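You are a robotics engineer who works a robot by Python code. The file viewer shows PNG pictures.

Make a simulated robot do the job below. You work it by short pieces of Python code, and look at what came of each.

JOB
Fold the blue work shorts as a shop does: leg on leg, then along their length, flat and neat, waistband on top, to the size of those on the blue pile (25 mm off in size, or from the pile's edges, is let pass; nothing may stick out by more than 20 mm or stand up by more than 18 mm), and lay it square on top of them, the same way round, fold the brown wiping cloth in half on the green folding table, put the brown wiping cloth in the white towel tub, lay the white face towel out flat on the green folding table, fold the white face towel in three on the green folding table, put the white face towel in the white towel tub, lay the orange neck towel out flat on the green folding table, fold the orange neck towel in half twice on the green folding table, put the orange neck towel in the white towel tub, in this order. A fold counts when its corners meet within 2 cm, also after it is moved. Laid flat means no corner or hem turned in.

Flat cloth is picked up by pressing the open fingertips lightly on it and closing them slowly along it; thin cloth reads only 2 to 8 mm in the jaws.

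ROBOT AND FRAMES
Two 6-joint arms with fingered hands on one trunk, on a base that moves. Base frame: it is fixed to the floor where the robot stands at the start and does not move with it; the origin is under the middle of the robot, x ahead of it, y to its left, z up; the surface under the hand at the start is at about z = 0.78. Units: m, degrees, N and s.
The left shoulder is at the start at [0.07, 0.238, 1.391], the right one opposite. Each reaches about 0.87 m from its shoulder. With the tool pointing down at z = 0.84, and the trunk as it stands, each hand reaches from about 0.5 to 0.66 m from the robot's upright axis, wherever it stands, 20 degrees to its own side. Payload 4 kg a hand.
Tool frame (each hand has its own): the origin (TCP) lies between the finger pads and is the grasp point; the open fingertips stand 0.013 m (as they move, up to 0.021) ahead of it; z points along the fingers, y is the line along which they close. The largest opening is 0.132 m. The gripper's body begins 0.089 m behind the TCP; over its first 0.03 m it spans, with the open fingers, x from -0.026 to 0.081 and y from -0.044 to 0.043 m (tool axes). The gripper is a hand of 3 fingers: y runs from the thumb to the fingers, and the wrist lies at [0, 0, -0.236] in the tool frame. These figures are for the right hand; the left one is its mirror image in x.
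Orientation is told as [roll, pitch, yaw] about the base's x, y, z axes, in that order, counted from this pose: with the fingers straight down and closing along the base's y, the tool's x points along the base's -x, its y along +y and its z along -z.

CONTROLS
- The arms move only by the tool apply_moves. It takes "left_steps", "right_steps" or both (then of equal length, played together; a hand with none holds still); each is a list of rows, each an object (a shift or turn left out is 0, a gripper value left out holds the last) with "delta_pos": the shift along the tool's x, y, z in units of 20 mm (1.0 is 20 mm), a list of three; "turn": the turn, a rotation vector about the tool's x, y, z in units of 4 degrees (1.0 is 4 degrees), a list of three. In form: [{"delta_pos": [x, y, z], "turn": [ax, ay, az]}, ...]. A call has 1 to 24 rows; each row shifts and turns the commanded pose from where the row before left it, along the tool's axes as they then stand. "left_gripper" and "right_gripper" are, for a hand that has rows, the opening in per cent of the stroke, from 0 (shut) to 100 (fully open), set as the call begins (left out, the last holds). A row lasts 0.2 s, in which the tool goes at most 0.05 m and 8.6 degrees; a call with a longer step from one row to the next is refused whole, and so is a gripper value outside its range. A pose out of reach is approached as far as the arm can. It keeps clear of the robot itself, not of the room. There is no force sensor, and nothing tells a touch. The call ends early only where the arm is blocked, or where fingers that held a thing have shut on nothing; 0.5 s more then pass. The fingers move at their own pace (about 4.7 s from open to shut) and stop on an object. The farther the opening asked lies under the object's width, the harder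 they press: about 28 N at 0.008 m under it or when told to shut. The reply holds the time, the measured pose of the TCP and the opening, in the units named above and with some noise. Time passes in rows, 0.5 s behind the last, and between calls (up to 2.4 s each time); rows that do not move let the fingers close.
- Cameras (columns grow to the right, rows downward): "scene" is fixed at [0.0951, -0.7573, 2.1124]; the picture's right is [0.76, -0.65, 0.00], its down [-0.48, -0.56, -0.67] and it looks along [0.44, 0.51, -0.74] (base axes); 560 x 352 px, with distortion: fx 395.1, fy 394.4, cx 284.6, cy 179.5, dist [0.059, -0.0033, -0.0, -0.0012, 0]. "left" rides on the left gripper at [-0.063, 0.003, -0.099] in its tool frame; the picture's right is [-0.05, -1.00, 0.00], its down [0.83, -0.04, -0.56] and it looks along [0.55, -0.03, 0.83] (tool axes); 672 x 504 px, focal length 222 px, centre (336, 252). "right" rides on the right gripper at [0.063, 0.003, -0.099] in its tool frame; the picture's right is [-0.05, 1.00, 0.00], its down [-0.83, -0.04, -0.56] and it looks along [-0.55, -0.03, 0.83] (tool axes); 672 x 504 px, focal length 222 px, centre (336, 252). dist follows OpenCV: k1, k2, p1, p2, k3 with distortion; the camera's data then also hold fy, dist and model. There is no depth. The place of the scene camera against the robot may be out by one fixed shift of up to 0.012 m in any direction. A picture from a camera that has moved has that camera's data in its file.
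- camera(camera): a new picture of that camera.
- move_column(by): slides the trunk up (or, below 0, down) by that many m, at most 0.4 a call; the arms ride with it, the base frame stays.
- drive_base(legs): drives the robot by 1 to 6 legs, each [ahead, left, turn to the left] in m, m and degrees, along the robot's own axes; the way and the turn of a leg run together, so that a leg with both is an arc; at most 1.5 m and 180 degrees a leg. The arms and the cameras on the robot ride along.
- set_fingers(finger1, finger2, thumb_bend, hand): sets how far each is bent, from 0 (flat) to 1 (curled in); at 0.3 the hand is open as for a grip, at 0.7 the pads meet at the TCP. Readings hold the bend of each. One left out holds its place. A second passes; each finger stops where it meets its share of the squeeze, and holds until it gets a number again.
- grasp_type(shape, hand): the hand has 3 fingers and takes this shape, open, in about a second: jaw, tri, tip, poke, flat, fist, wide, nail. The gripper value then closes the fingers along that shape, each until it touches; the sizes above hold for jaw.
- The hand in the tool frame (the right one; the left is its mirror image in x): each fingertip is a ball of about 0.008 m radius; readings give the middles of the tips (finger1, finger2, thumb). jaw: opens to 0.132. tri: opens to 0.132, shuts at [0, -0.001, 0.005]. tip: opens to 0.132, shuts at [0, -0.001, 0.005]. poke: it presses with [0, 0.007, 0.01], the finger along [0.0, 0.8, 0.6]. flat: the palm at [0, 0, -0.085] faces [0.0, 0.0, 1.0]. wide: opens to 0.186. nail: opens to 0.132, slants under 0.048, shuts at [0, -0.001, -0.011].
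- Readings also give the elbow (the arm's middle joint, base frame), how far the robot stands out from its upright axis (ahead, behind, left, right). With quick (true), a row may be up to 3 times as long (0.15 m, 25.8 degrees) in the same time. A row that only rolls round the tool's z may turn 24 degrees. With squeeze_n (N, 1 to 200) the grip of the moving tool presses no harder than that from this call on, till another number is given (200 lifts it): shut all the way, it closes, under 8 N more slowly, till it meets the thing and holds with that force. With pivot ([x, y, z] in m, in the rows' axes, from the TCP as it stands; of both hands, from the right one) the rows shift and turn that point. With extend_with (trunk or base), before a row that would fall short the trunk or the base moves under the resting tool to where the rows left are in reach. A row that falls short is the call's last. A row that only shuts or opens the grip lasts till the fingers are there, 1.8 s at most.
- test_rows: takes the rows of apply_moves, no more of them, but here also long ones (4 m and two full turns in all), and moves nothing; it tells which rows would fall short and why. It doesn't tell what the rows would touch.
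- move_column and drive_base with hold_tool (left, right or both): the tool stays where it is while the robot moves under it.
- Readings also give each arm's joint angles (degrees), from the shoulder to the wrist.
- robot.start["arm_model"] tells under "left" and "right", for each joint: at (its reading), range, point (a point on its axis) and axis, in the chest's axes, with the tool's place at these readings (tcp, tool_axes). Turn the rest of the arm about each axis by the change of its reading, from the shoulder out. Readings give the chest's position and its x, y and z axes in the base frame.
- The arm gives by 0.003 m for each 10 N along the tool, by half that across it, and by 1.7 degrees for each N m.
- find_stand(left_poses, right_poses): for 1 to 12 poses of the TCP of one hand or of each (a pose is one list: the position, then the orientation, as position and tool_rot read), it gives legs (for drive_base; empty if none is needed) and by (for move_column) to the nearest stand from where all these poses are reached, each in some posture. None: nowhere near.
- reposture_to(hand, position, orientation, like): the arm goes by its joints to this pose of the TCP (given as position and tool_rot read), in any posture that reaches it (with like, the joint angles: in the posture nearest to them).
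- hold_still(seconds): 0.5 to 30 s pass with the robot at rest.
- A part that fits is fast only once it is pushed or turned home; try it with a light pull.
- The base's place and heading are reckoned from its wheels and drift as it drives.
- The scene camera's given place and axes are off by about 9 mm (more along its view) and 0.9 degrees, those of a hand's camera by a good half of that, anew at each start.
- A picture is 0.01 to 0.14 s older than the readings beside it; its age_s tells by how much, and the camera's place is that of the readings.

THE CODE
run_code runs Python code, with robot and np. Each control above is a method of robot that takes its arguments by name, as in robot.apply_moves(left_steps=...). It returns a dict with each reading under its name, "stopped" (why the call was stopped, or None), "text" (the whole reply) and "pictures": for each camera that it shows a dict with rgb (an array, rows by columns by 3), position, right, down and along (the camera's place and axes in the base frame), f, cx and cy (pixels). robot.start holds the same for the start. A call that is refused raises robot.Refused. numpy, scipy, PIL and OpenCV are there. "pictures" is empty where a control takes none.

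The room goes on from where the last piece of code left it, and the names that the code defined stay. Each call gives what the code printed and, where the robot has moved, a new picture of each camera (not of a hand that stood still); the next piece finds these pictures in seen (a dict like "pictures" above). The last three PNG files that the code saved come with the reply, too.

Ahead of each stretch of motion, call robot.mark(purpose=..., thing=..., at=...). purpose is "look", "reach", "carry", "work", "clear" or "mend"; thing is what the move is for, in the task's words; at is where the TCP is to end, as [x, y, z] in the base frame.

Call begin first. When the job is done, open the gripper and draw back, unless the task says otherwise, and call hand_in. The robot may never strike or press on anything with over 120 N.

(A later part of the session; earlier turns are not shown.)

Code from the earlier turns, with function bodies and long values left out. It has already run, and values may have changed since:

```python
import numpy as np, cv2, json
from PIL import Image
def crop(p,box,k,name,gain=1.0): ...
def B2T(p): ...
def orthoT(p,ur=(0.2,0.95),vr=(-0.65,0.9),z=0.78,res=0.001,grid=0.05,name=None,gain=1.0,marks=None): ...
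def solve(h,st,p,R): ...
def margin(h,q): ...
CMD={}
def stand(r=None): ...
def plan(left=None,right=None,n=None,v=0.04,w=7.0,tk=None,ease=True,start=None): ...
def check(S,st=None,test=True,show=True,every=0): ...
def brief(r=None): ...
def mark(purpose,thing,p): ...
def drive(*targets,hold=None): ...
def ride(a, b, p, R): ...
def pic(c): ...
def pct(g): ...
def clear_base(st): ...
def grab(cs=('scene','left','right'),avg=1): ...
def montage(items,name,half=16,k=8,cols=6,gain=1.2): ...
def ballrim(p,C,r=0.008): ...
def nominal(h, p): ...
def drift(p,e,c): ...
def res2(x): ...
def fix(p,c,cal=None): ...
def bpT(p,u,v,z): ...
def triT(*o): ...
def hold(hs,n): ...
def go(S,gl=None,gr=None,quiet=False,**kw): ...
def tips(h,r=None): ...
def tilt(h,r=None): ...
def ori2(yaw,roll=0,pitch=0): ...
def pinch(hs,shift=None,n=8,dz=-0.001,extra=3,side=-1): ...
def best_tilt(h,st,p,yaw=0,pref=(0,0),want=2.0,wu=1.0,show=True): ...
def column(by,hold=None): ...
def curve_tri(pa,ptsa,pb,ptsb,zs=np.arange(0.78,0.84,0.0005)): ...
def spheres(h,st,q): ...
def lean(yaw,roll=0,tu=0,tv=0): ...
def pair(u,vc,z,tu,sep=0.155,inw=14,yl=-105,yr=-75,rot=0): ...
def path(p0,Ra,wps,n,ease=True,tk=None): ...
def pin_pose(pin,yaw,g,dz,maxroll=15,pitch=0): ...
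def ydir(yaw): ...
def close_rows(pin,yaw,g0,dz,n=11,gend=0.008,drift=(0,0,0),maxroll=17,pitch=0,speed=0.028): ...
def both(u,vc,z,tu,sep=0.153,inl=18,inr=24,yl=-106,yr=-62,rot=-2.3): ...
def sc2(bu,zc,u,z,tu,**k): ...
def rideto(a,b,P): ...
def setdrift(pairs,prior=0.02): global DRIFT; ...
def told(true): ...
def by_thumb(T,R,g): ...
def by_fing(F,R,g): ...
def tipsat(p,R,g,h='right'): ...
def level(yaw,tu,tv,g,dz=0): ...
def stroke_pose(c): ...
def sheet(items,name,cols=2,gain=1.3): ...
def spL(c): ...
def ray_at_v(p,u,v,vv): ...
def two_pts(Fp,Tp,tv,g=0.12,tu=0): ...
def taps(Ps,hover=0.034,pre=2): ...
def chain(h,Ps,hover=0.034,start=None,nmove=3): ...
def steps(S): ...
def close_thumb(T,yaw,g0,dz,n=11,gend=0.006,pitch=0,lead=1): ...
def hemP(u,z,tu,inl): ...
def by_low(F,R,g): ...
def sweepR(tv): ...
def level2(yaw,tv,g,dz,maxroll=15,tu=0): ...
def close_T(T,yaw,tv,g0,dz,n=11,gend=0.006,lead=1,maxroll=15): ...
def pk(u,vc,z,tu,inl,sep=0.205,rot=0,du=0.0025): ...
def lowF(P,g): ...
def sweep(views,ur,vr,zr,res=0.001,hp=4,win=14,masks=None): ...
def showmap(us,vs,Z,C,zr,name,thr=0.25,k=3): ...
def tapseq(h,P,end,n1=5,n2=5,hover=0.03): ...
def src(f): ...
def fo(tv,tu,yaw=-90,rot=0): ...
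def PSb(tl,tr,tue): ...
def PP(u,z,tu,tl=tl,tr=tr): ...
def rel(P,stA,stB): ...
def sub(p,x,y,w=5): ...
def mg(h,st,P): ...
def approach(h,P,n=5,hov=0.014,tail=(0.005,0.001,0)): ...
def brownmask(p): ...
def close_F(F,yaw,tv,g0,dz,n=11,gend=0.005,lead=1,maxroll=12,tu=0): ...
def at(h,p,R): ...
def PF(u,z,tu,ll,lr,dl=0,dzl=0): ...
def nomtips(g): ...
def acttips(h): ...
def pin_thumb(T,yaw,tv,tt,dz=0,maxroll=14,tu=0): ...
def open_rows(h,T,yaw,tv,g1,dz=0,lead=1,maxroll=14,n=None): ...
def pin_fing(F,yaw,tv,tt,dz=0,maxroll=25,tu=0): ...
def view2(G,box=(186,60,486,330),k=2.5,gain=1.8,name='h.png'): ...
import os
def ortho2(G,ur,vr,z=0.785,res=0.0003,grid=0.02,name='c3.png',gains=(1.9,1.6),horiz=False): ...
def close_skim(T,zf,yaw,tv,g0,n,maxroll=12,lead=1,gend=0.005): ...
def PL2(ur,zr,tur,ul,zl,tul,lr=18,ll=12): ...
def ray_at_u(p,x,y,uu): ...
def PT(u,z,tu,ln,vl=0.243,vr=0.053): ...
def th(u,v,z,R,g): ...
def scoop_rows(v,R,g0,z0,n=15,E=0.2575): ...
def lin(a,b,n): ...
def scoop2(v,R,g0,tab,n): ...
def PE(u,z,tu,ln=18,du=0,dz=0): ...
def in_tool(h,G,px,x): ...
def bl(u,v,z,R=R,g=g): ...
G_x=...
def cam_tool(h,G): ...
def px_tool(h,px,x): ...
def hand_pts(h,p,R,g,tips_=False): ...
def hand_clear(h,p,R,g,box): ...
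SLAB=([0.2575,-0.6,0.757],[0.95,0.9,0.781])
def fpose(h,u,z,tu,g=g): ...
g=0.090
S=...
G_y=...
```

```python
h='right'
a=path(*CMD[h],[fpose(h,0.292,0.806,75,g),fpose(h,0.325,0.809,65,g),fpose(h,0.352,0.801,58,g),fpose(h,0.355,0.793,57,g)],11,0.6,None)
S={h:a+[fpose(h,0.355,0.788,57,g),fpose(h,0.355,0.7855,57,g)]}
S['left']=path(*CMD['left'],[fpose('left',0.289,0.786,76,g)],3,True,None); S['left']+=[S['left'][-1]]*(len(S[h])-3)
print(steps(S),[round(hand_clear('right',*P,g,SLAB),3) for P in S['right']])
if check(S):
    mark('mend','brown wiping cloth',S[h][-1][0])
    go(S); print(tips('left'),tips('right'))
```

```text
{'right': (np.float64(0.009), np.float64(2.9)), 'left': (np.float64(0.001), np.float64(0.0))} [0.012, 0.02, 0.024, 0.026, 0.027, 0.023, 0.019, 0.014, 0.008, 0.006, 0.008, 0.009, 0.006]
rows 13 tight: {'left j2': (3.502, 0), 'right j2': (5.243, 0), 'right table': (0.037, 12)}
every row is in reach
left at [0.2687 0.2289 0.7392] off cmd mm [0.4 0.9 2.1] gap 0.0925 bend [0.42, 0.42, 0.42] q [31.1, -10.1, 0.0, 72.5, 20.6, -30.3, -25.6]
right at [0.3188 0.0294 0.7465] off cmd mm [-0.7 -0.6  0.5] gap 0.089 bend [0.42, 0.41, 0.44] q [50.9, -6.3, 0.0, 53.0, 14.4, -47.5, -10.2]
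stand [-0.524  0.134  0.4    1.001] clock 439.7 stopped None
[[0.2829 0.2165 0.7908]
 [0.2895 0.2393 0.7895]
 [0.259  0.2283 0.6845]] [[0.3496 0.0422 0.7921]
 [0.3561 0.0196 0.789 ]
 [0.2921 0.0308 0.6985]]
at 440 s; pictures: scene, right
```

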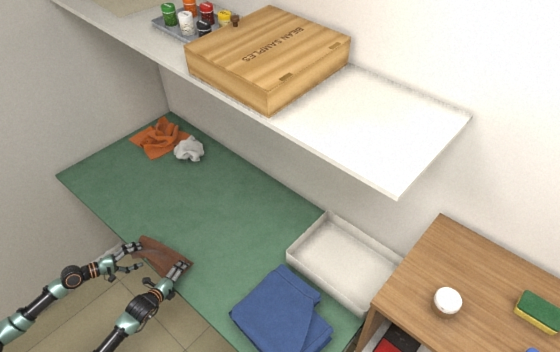

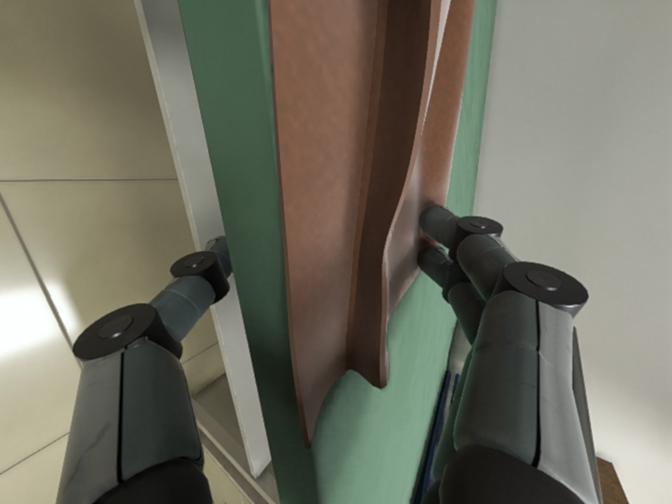

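```python
G0=grab(avg=5)
ks=(1-np.cos(np.pi*np.arange(1,7)/6))/2*0.5+np.arange(1,7)/6*0.5
S={'right':[fpose('right',0.355-0.032*k,0.786,57+9*k,g) for k in ks]}
mark('work','brown wiping cloth',S['right'][-1][0])
go(S); print(tips('right'))
G=grab(avg=5); sheet([G['left']['rgb'],G['right']['rgb']],'h.png',gain=1.5)
crop(G0['scene'],(120,220,210,300),8,'t1.png',1.5); crop(G['scene'],(120,220,210,300),8,'t2.png',1.5)
Image.fromarray(np.hstack([np.array(Image.open(n)) for n in ('t1.png','t2.png')])).save('c2.png'); os.remove('t1.png'); os.remove('t2.png')
```

```text
left at [0.2691 0.2288 0.7391] off cmd mm [0.8 0.9 2. ] gap 0.0922 bend [0.42, 0.42, 0.42] q [31.2, -10.1, 0.0, 72.4, 20.7, -30.2, -25.7]
right at [0.2937 0.0295 0.7423] off cmd mm [-0.4 -0.5  0.9] gap 0.0928 bend [0.42, 0.42, 0.42] q [39.7, -7.2, 0.0, 66.5, 15.6, -41.5, -14.8]
stand [-0.524  0.134  0.4    1.001] clock 441.4 stopped None
[[0.317  0.0424 0.7921]
 [0.3232 0.0193 0.7889]
 [0.2749 0.0307 0.6907]]
at 441 s; pictures: scene, right, h.png, c2.png
```

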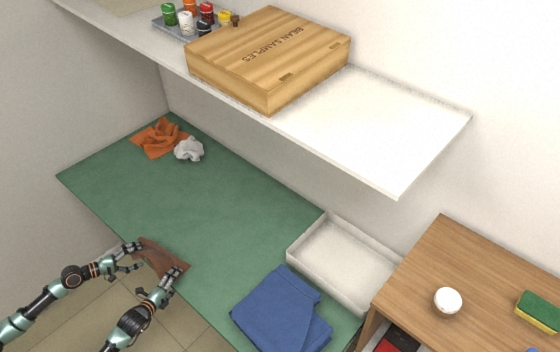

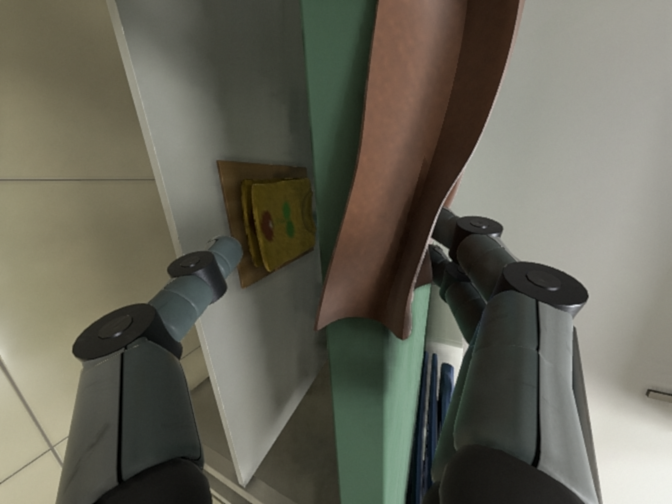

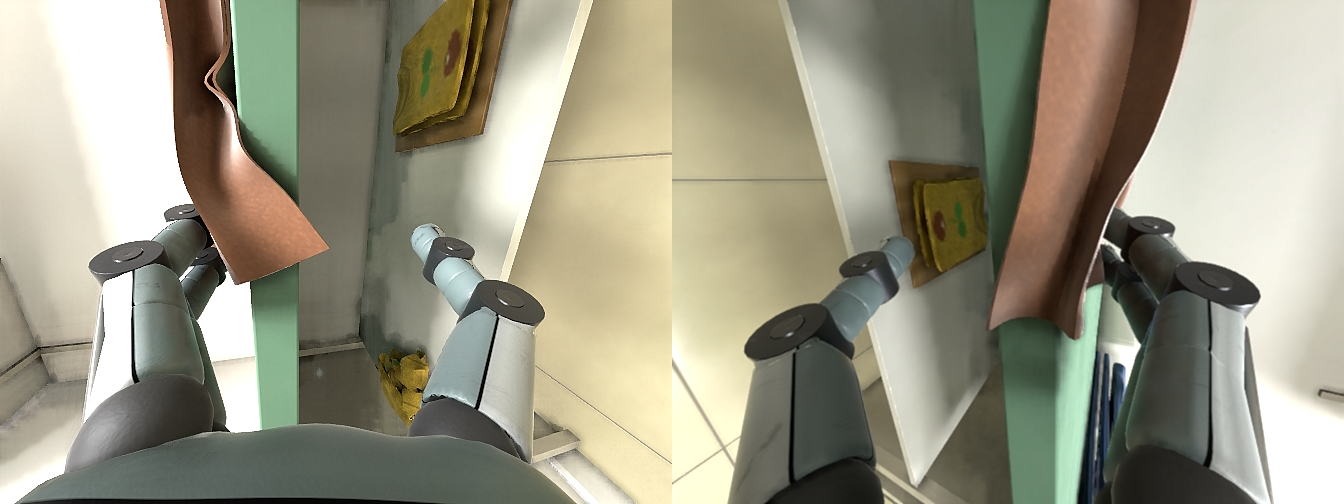

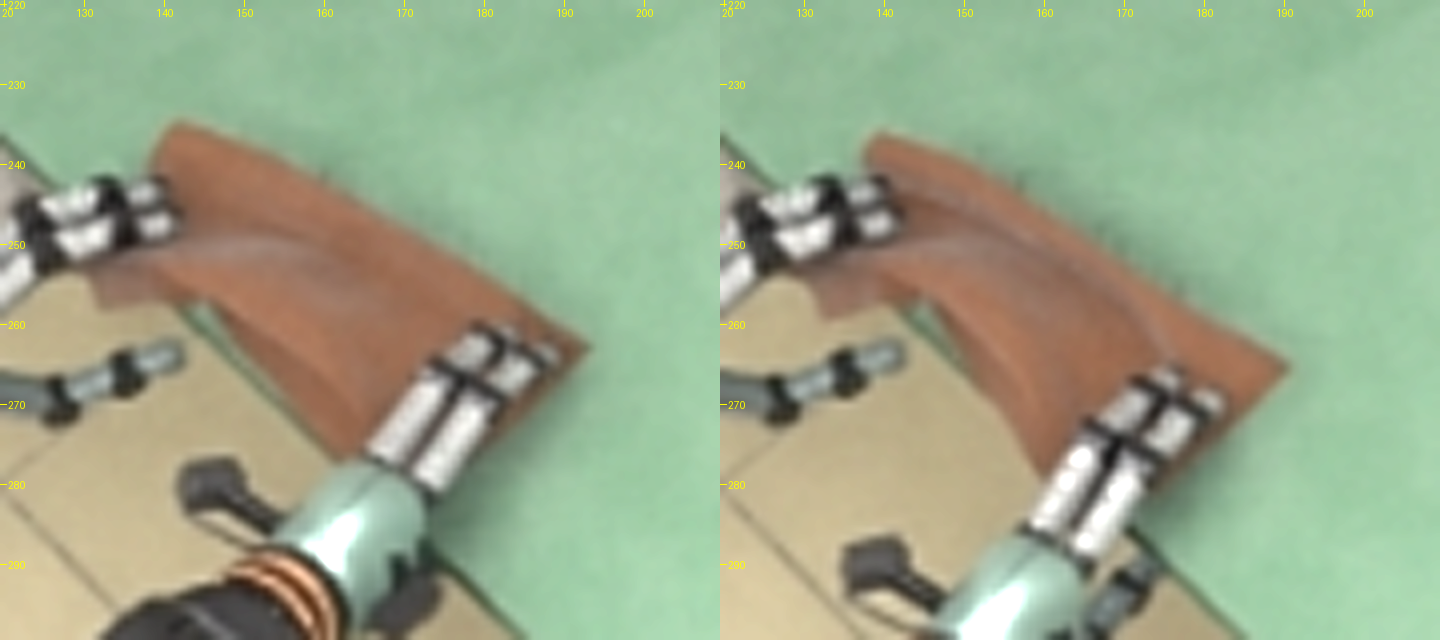

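```python
off=np.array([0.0077,0.0136,0])
for n,Gq,a,b in (('folded',G_x,(155.5,227.3),(196.5,263.5)),('drag1',G_y,(140.8,235),(191.5,263.5)),('before',G0,(142,234.5),(193.5,263)),('now',G,(139.3,236),(191,265.5))):
    print(n,(bpT(Gq['scene'],*a,0.786)+off).round(4),(bpT(Gq['scene'],*b,0.786)+off).round(4))
G_z=grab(avg=8)
crop(G_z['left'],(150,0,350,300),4,'c1.png',1.7)
orthoT(G_z['scene'],(0.20,0.42),(-0.04,0.28),0.786,0.0004,0.02,'c2.png',1.6)
orthoT(G_x['scene'],(0.20,0.42),(-0.04,0.28),0.786,0.0004,0.02,'c3.png',1.6)
print(tips('left'))
```

```text
folded [0.3801 0.2537 0.786 ] [ 0.3762 -0.0037  0.786 ]
drag1 [0.3189 0.2673 0.786 ] [0.3639 0.0109 0.786 ]
before [0.3235 0.2657 0.786 ] [0.3703 0.0067 0.786 ]
now [0.3122 0.2678 0.786 ] [0.3571 0.0056 0.786 ]
[[0.2832 0.2164 0.7907]
 [0.2898 0.2391 0.7894]
 [0.2595 0.2283 0.6844]]
at 441 s; pictures: c1.png, c2.png, c3.png
```

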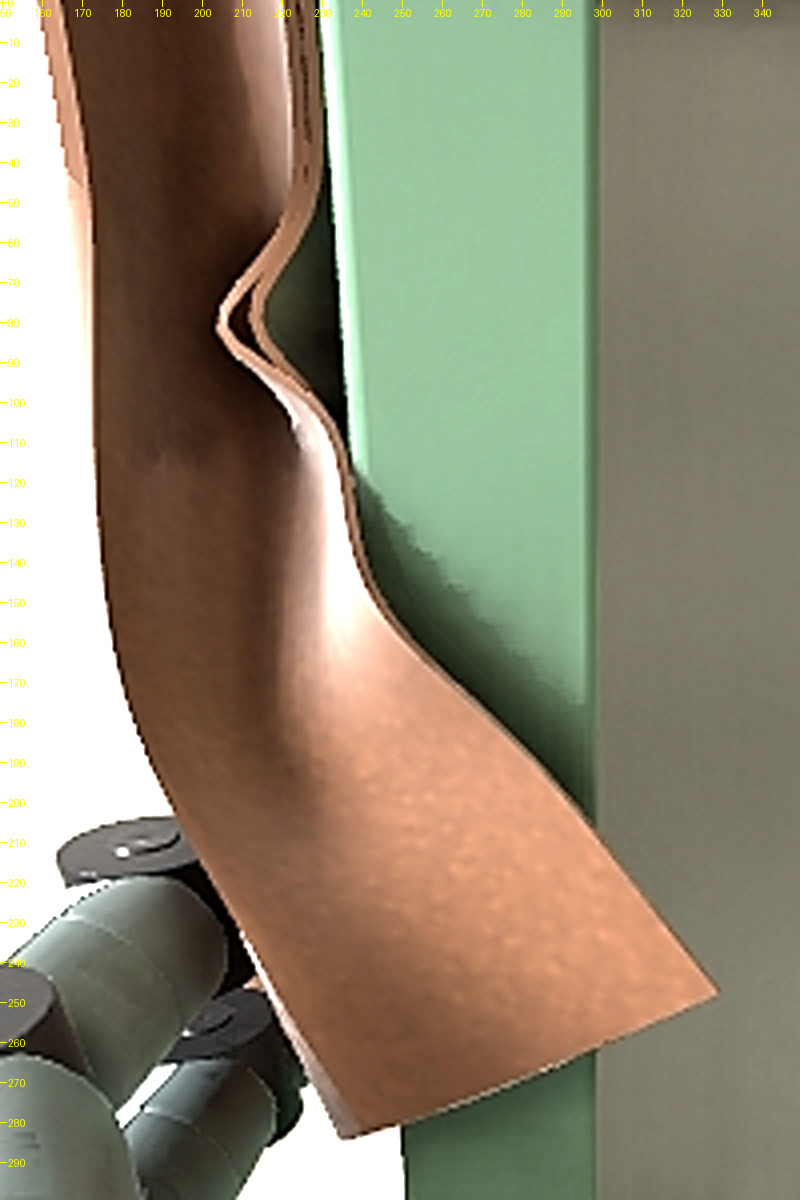

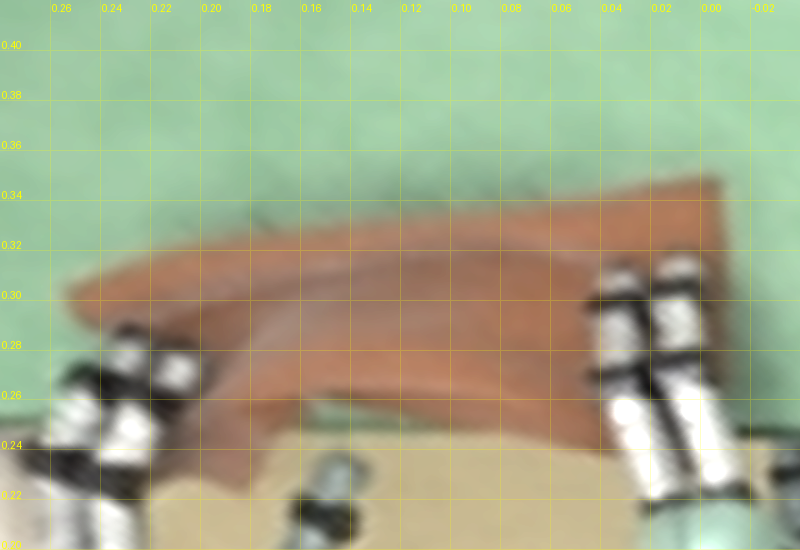

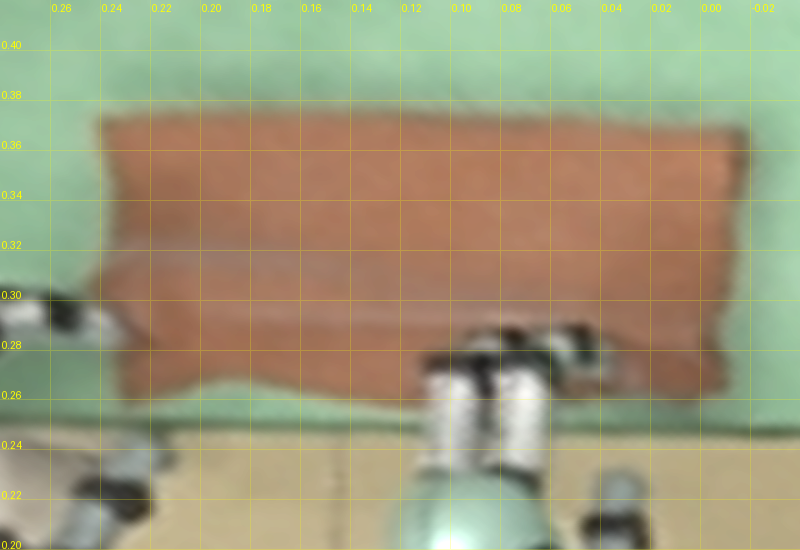

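```python
ks=(1-np.cos(np.pi*np.arange(1,8)/7))/2*0.5+np.arange(1,8)/7*0.5
S={'right':[fpose('right',0.323+0.038*k,0.7863,66-8*k,g) for k in ks]}
print([round(hand_clear('right',*P,g,SLAB),3) for P in S['right']])
mark('mend','brown wiping cloth',S['right'][-1][0])
if check(S):
    go(S); print(tips('right'))
    G=grab(avg=5); sheet([G['left']['rgb'],G['right']['rgb']],'h.png',gain=1.5)
    orthoT(G['scene'],(0.20,0.42),(-0.04,0.28),0.786,0.0004,0.02,'c2.png',1.6)
```

```text
[0.005, 0.006, 0.006, 0.006, 0.007, 0.005, 0.003]
rows 7 tight: {'right j2': (8.892, 0), 'right table': (0.032, 6)}
every row is in reach
left at [0.269  0.2289 0.7395] off cmd mm [0.7 1.  2.4] gap 0.0922 bend [0.42, 0.42, 0.42] q [31.3, -10.1, 0.0, 72.3, 20.7, -30.2, -25.7]
right at [0.3244 0.0304 0.7471] off cmd mm [-1.7  0.4  0.9] gap 0.0922 bend [0.42, 0.42, 0.42] q [51.7, -6.3, 0.0, 50.8, 14.9, -45.0, -11.2]
stand [-0.524  0.134  0.4    1.001] clock 443.2 stopped None
[[0.3543 0.0433 0.7933]
 [0.3598 0.0208 0.7887]
 [0.2989 0.0316 0.6985]]
at 443 s; pictures: scene, right, h.png, c2.png
```

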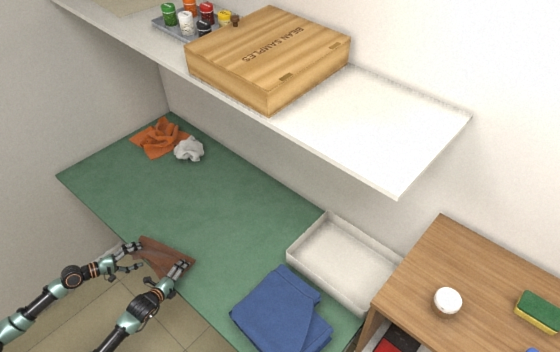

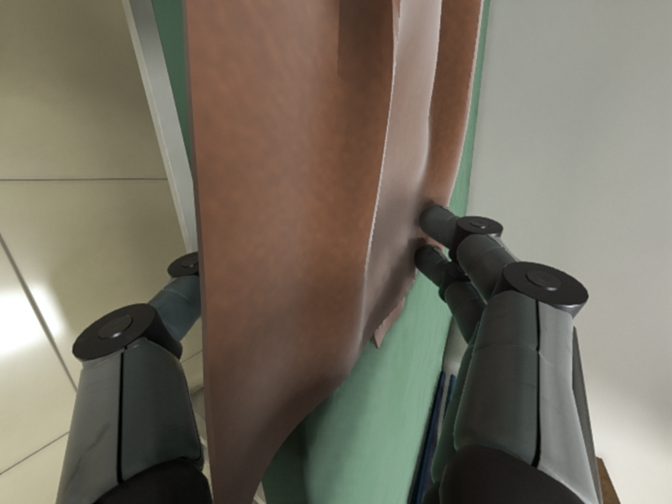

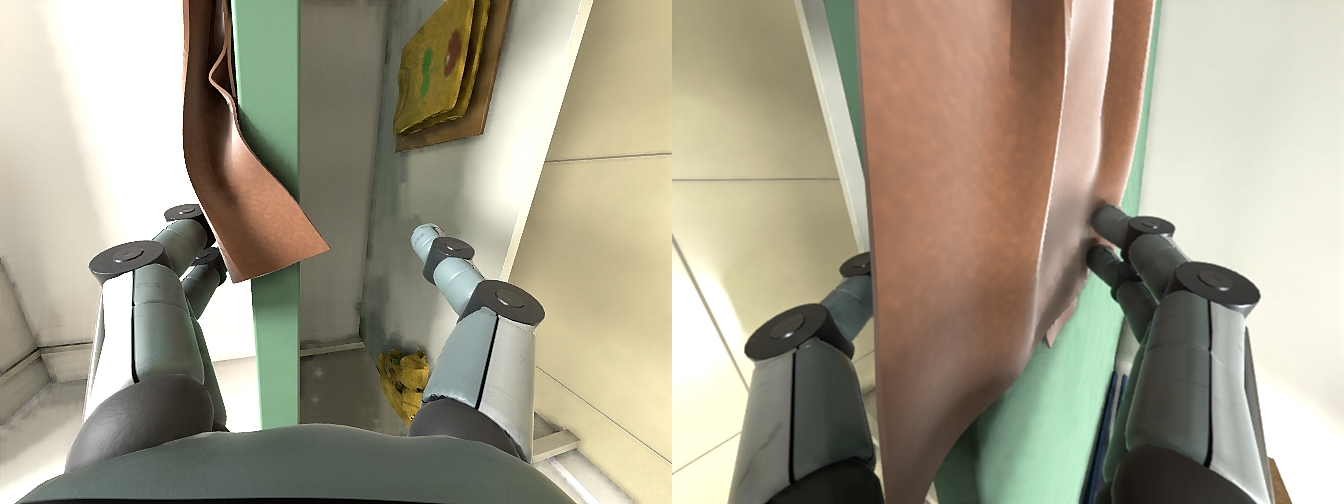

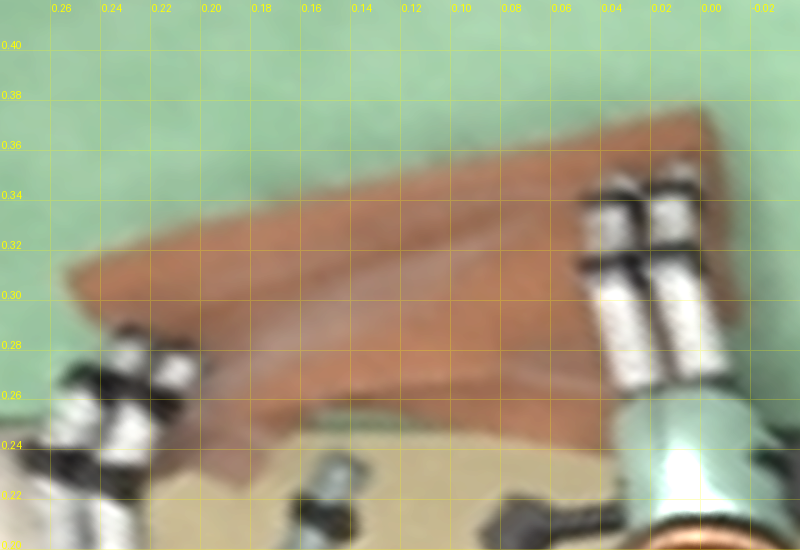

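```python
G_1=G=grab(avg=8); L=G['left'];Rr=G['right'];Sc=G['scene']
crop(Sc,(120,225,205,300),11,'c2.png',1.6)
crop(L,(150,0,350,300),4,'c1.png',1.7)
print(B2T(L['position']).round(3),B2T(Rr['position']).round(3))
for uu in (0.225,0.235,0.245,0.255):
    print(uu,'L tip',ray_at_u(L,329,250,uu),'L side',ray_at_u(L,233,281,uu),'L edge',ray_at_u(L,265,175,uu),'R edge',ray_at_u(Rr,200,250,uu),ray_at_u(Rr,208,450,uu))
for z in (0.75,0.76,0.77): print(z,(bpT(Sc,132.5,259.5,z)+off).round(4))
print('R low corner',bpT(Rr,377,346,0.783))
```

```text
[0.156 0.201 0.766] [0.234 0.063 0.81 ]
0.225 L tip [0.225  0.2222 0.7496] L side [0.225  0.2313 0.7797] L edge [0.225  0.1997 0.7688] R edge [0.225  0.0679 0.8303] [0.225  0.1052 0.8446]
0.235 L tip [0.235  0.2252 0.7472] L side [0.235  0.2357 0.7817] L edge [0.235  0.1995 0.7693] R edge [0.235  0.0628 0.8081] [0.235  0.0602 0.8071]
0.245 L tip [0.245  0.2283 0.7449] L side [0.245  0.2401 0.7837] L edge [0.245  0.1993 0.7697] R edge [0.245  0.0576 0.7859] [0.245  0.0152 0.7697]
0.255 L tip [0.255  0.2313 0.7425] L side [0.255  0.2445 0.7857] L edge [0.255  0.1991 0.7702] R edge [0.255  0.0525 0.7637] [ 0.255  -0.0298  0.7322]
0.75 [0.2375 0.2225 0.75  ]
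0.76 [0.2357 0.2152 0.76  ]
0.77 [0.2339 0.208  0.77  ]
R low corner [0.29711211 0.00675112 0.783     ]
at 443 s; pictures: c2.png, c1.png
```

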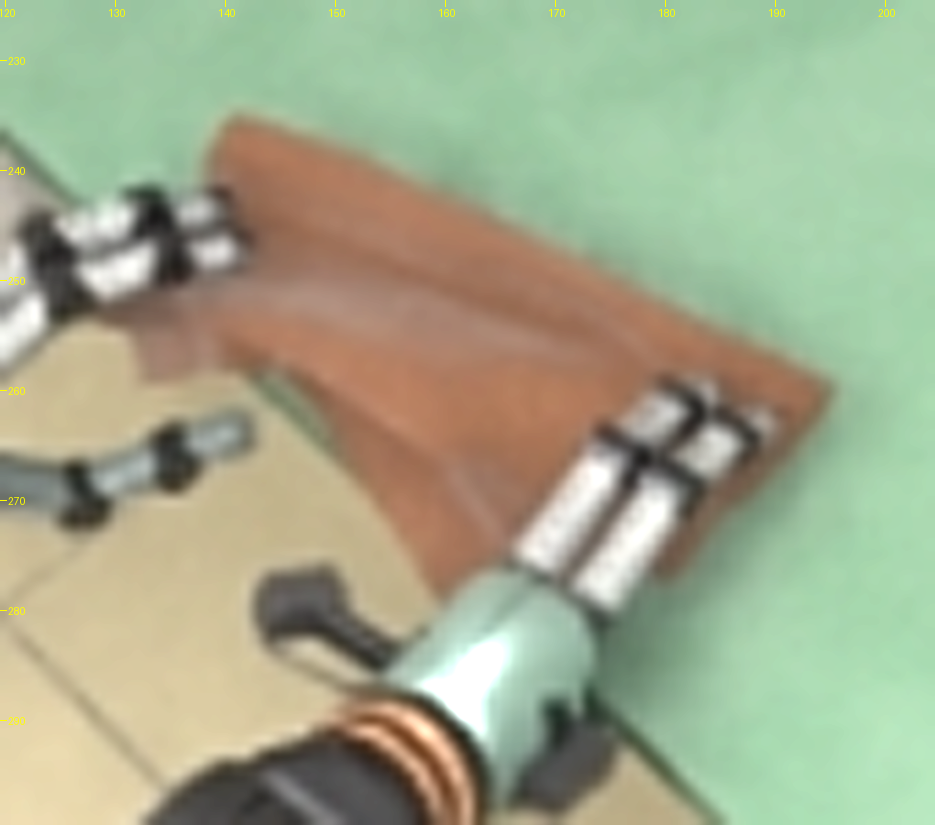

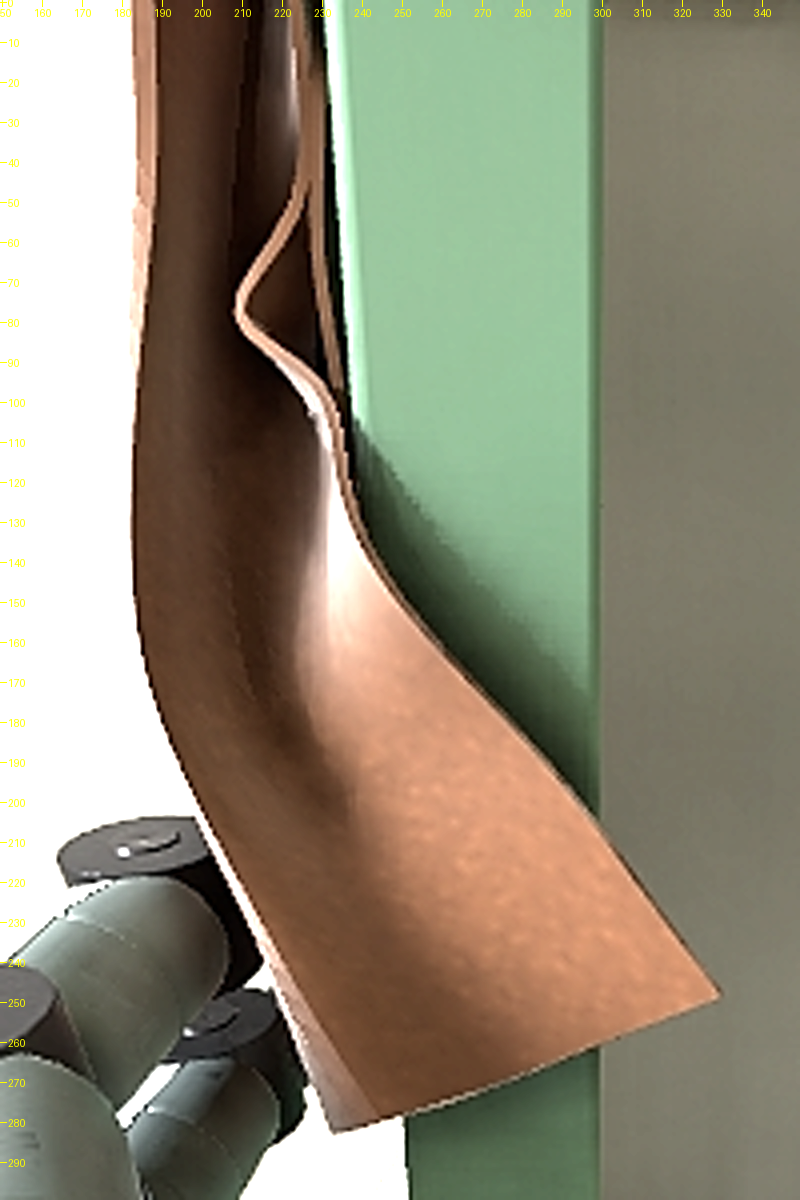

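```python
RR=fo(19,70); RL=fo(-19,70)
a=path(*CMD['right'],[fpose('right',0.357,0.801,59,g),fpose('right',0.32,0.812,66,g),th(0.249,0.031,0.727,RR,0.075),th(0.2465,0.031,0.742,RR,0.055)],12,0.6,None)
S={'right':a}
gs=[max(0.055,0.092-0.0056*(i+0.5)) for i in range(len(a))]
print([round(hand_clear('right',*P,gi,SLAB),3) for P,gi in zip(a,gs)],[round(tipsat(*P,gi)[:2,2].min(),3) for P,gi in zip(a,gs)])
```

```text
[0.004, 0.002, 0.002, 0.007, 0.011, 0.011, 0.01, 0.011, 0.013, 0.016, 0.019, 0.019] [np.float64(0.791), np.float64(0.796), np.float64(0.797), np.float64(0.798), np.float64(0.798), np.float64(0.797), np.float64(0.797), np.float64(0.798), np.float64(0.799), np.float64(0.801), np.float64(0.803), np.float64(0.807)]
at 443 s; pictures: none, as the robot has not moved
```

```python
a=path(*CMD['right'],[fpose('right',0.354,0.799,59,g),fpose('right',0.33,0.814,64,g),th(0.2465,0.031,0.722,RR,g)],10,0.6,None)
S={'right':a}
print([round(hand_clear('right',*P,g,SLAB),3) for P in a],[round(tipsat(*P,g)[:2,2].min(),3) for P in a])
if check(S):
    mark('mend','brown wiping cloth',a[-1][0])
    go(S); print(tips('right'))
    G_2=G=grab(avg=5); crop(G['right'],(200,100,470,400),3.5,'c1.png',2.0)
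    crop(G['scene'],(120,225,205,300),11,'c2.png',1.6)
```

```text
[0.005, 0.006, 0.009, 0.013, 0.015, 0.017, 0.02, 0.024, 0.027, 0.03] [np.float64(0.792), np.float64(0.798), np.float64(0.804), np.float64(0.81), np.float64(0.814), np.float64(0.816), np.float64(0.818), np.float64(0.819), np.float64(0.82), np.float64(0.82)]
rows 10 tight: {'right table': (0.037, 0), 'right j2': (6.668, 9)}
every row is in reach
left at [0.2692 0.2289 0.7394] off cmd mm [0.9 0.9 2.3] gap 0.0922 bend [0.42, 0.42, 0.42] q [31.2, -10.1, 0.0, 72.4, 20.7, -30.2, -25.7]
right at [0.2614 0.029  0.7732] off cmd mm [ 0.2 -0.7 -0.4] gap 0.0912 bend [0.42, 0.42, 0.43] q [33.6, -7.3, 0.0, 80.1, 17.5, -46.4, -16.4]
stand [-0.524  0.134  0.4    1.001] clock 446.2 stopped None
[[0.2814 0.0418 0.8245]
 [0.2883 0.0195 0.8207]
 [0.2457 0.0305 0.7206]]
at 446 s; pictures: scene, right, c1.png, c2.png
```

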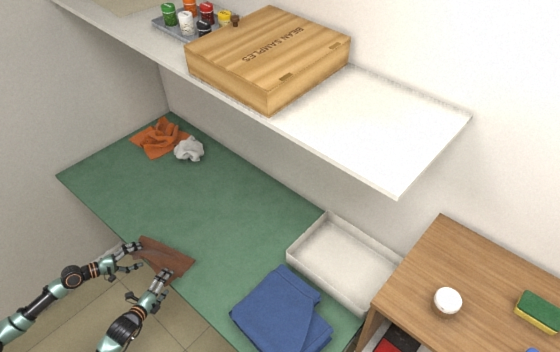

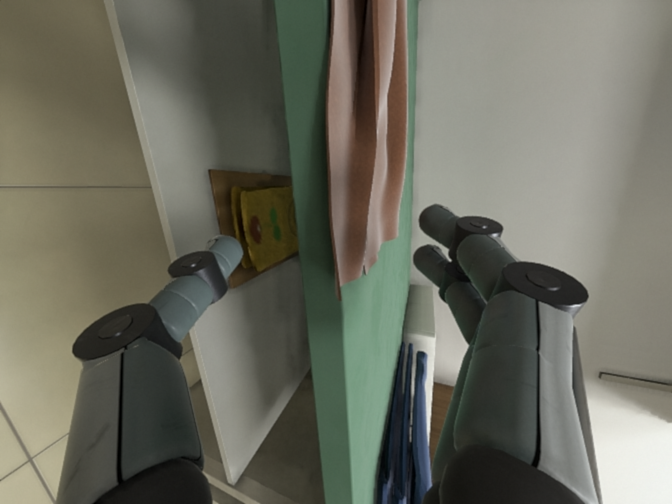

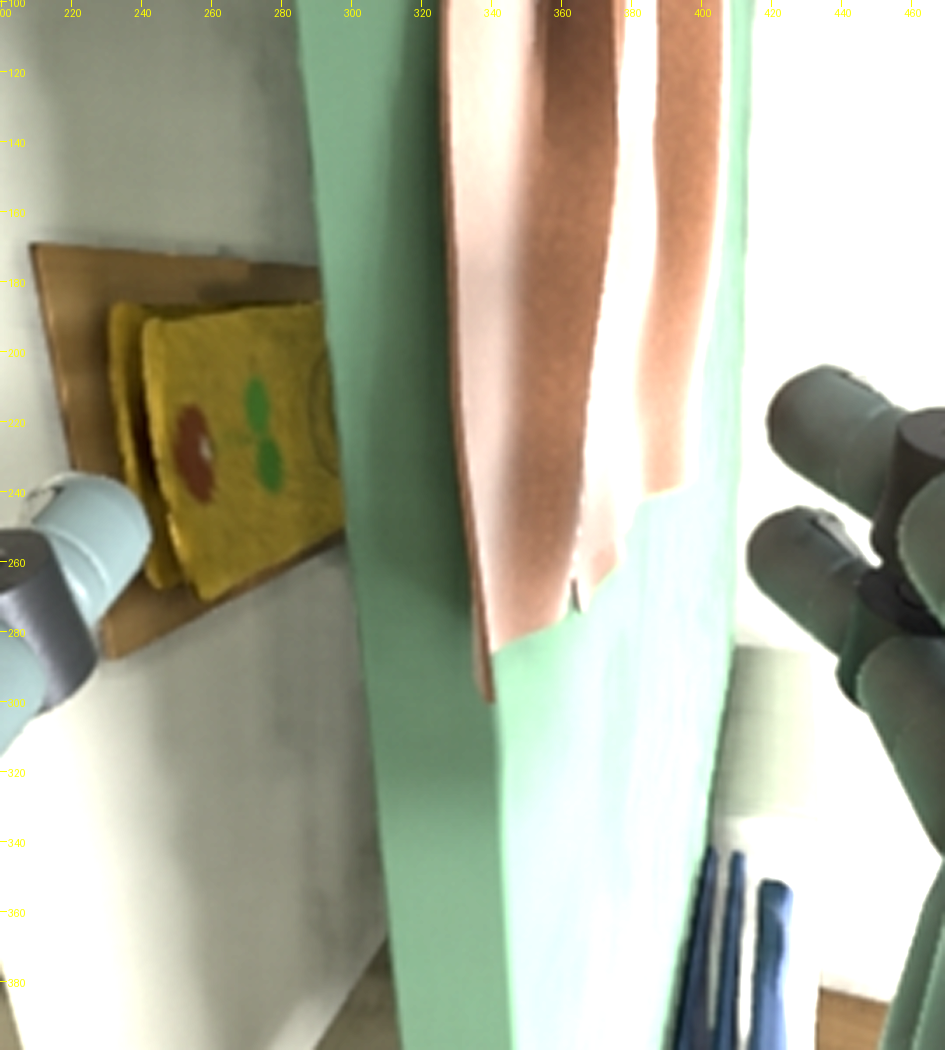

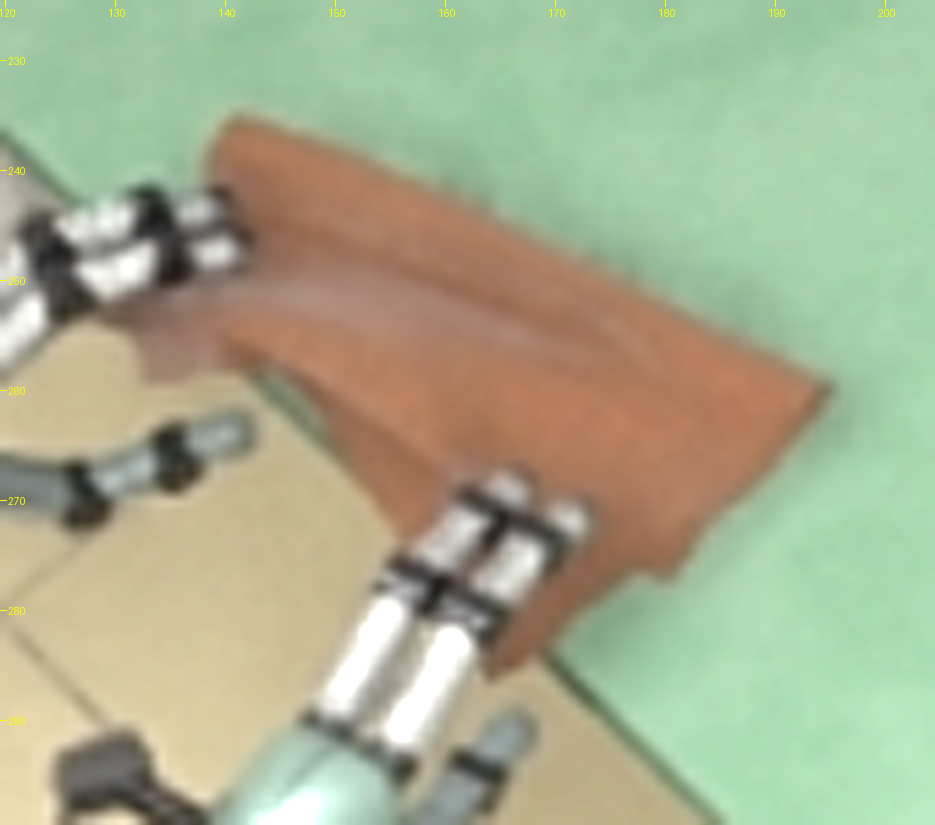

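```python
G=G_2
print((bpT(G['scene'],164.3,286,0.785)+off).round(4),[ray_at_u(G['right'],339,299,uu) for uu in (0.23,0.24)],[ray_at_u(G['right'],330,220,uu) for uu in (0.235,0.245)])
tabR=[(0.091,0.2465,0.724),(0.06,0.2475,0.748),(0.035,0.2478,0.766),(0.015,0.2478,0.775),(0.004,0.2478,0.779)]
S={'right':scoop2(0.035,RR,0.091,tabR,18)}
print([round(tipsat(*P,max(0.004,0.091-0.0056*(i+0.5)))[:2,2].min(),3) for i,P in enumerate(S['right'])])
if check(S):
    go(S,gr=0); print(tips('right'))
    G=grab(('right',),avg=3); crop(G['right'],(240,150,440,340),5,'c1.png',2.0)
```

```text
[0.2397 0.0148 0.785 ] [array([0.23  , 0.0199, 0.7884]), array([0.24  , 0.0145, 0.7843])] [array([0.235 , 0.0487, 0.7848]), array([0.245 , 0.0475, 0.7804])]
[np.float64(0.822), np.float64(0.821), np.float64(0.821), np.float64(0.82), np.float64(0.819), np.float64(0.818), np.float64(0.817), np.float64(0.815), np.float64(0.814), np.float64(0.813), np.float64(0.811), np.float64(0.808), np.float64(0.805), np.float64(0.803), np.float64(0.799), np.float64(0.796), np.float64(0.796), np.float64(0.796)]
rows 18 tight: {'right j2': (5.061, 16)}
every row is in reach
left at [0.2692 0.2289 0.7395] off cmd mm [0.9 0.9 2.4] gap 0.0922 bend [0.42, 0.42, 0.42] q [31.2, -10.1, 0.0, 72.4, 20.7, -30.2, -25.8]
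right at [0.248  0.0332 0.7899] off cmd mm [ 0.1 -0.5 -0.3] gap 0.0 bend [0.71, 0.71, 0.7] q [32.4, -8.5, 0.0, 85.2, 15.3, -50.2, -15.0]
stand [-0.524  0.134  0.4    1.001] clock 450.3 stopped None
[[0.2525 0.0469 0.7932]
 [0.2592 0.0238 0.7911]
 [0.2499 0.0357 0.7796]]
at 450 s; pictures: scene, right, c1.png
```

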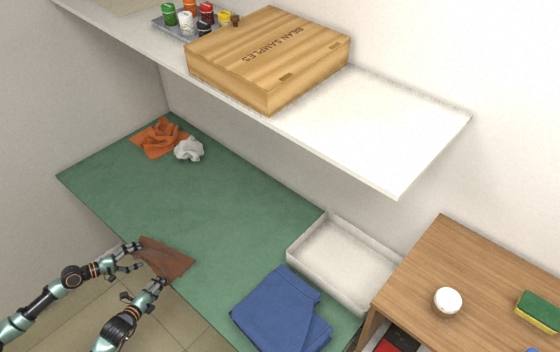

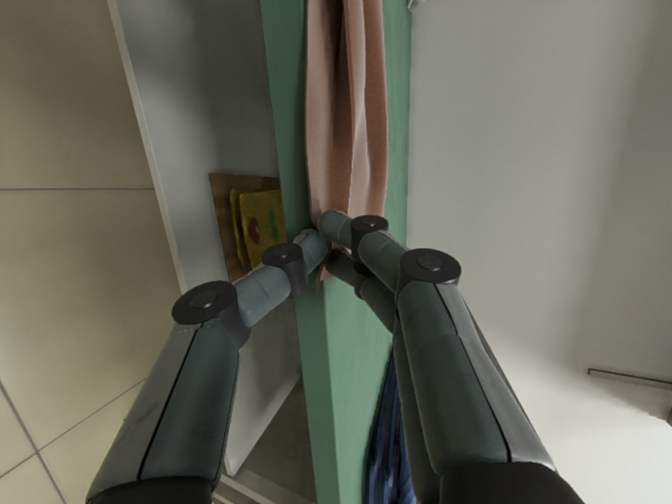

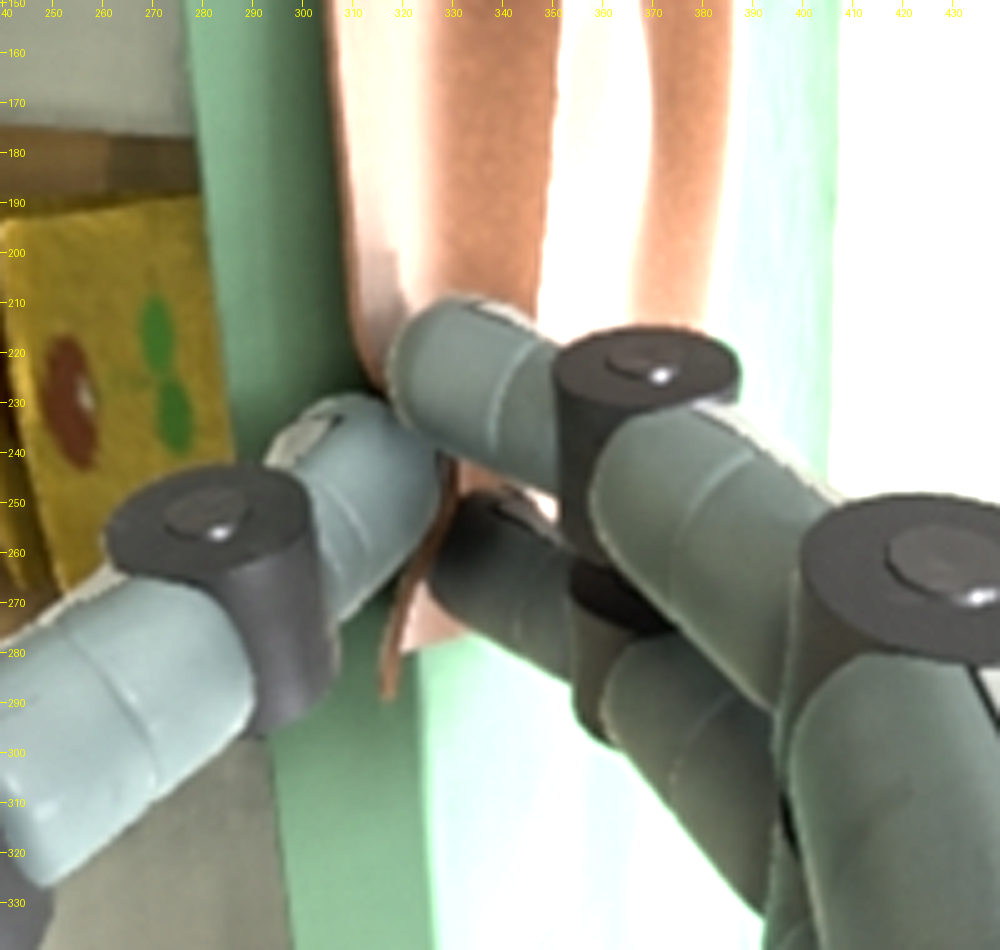

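```python
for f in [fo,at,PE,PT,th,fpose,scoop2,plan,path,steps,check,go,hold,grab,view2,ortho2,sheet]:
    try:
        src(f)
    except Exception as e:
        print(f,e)
print(brief())
```

```text
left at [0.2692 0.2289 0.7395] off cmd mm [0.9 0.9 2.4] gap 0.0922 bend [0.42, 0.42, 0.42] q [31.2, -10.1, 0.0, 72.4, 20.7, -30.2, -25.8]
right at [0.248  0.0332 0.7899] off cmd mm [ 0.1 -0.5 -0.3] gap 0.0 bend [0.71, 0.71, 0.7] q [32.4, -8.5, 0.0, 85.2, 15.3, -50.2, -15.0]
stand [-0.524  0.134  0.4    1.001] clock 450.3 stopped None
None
at 450 s; pictures: none, as the robot has not moved
```

```python
import inspect
names=[k for k,v in globals().items() if callable(v) and getattr(v,'__module__',None) in ('__main__',None,'builtins') or inspect.isfunction(v)]
G=grab(avg=3)
view2(G,box=(136,30,536,400),k=2,name='h.png')
from PIL import Image
Image.fromarray(G['scene']['rgb'].astype(np.uint8)).resize((1400,880),Image.LANCZOS).save('s.png')
```

```text
at 450 s; pictures: h.png, s.png
```

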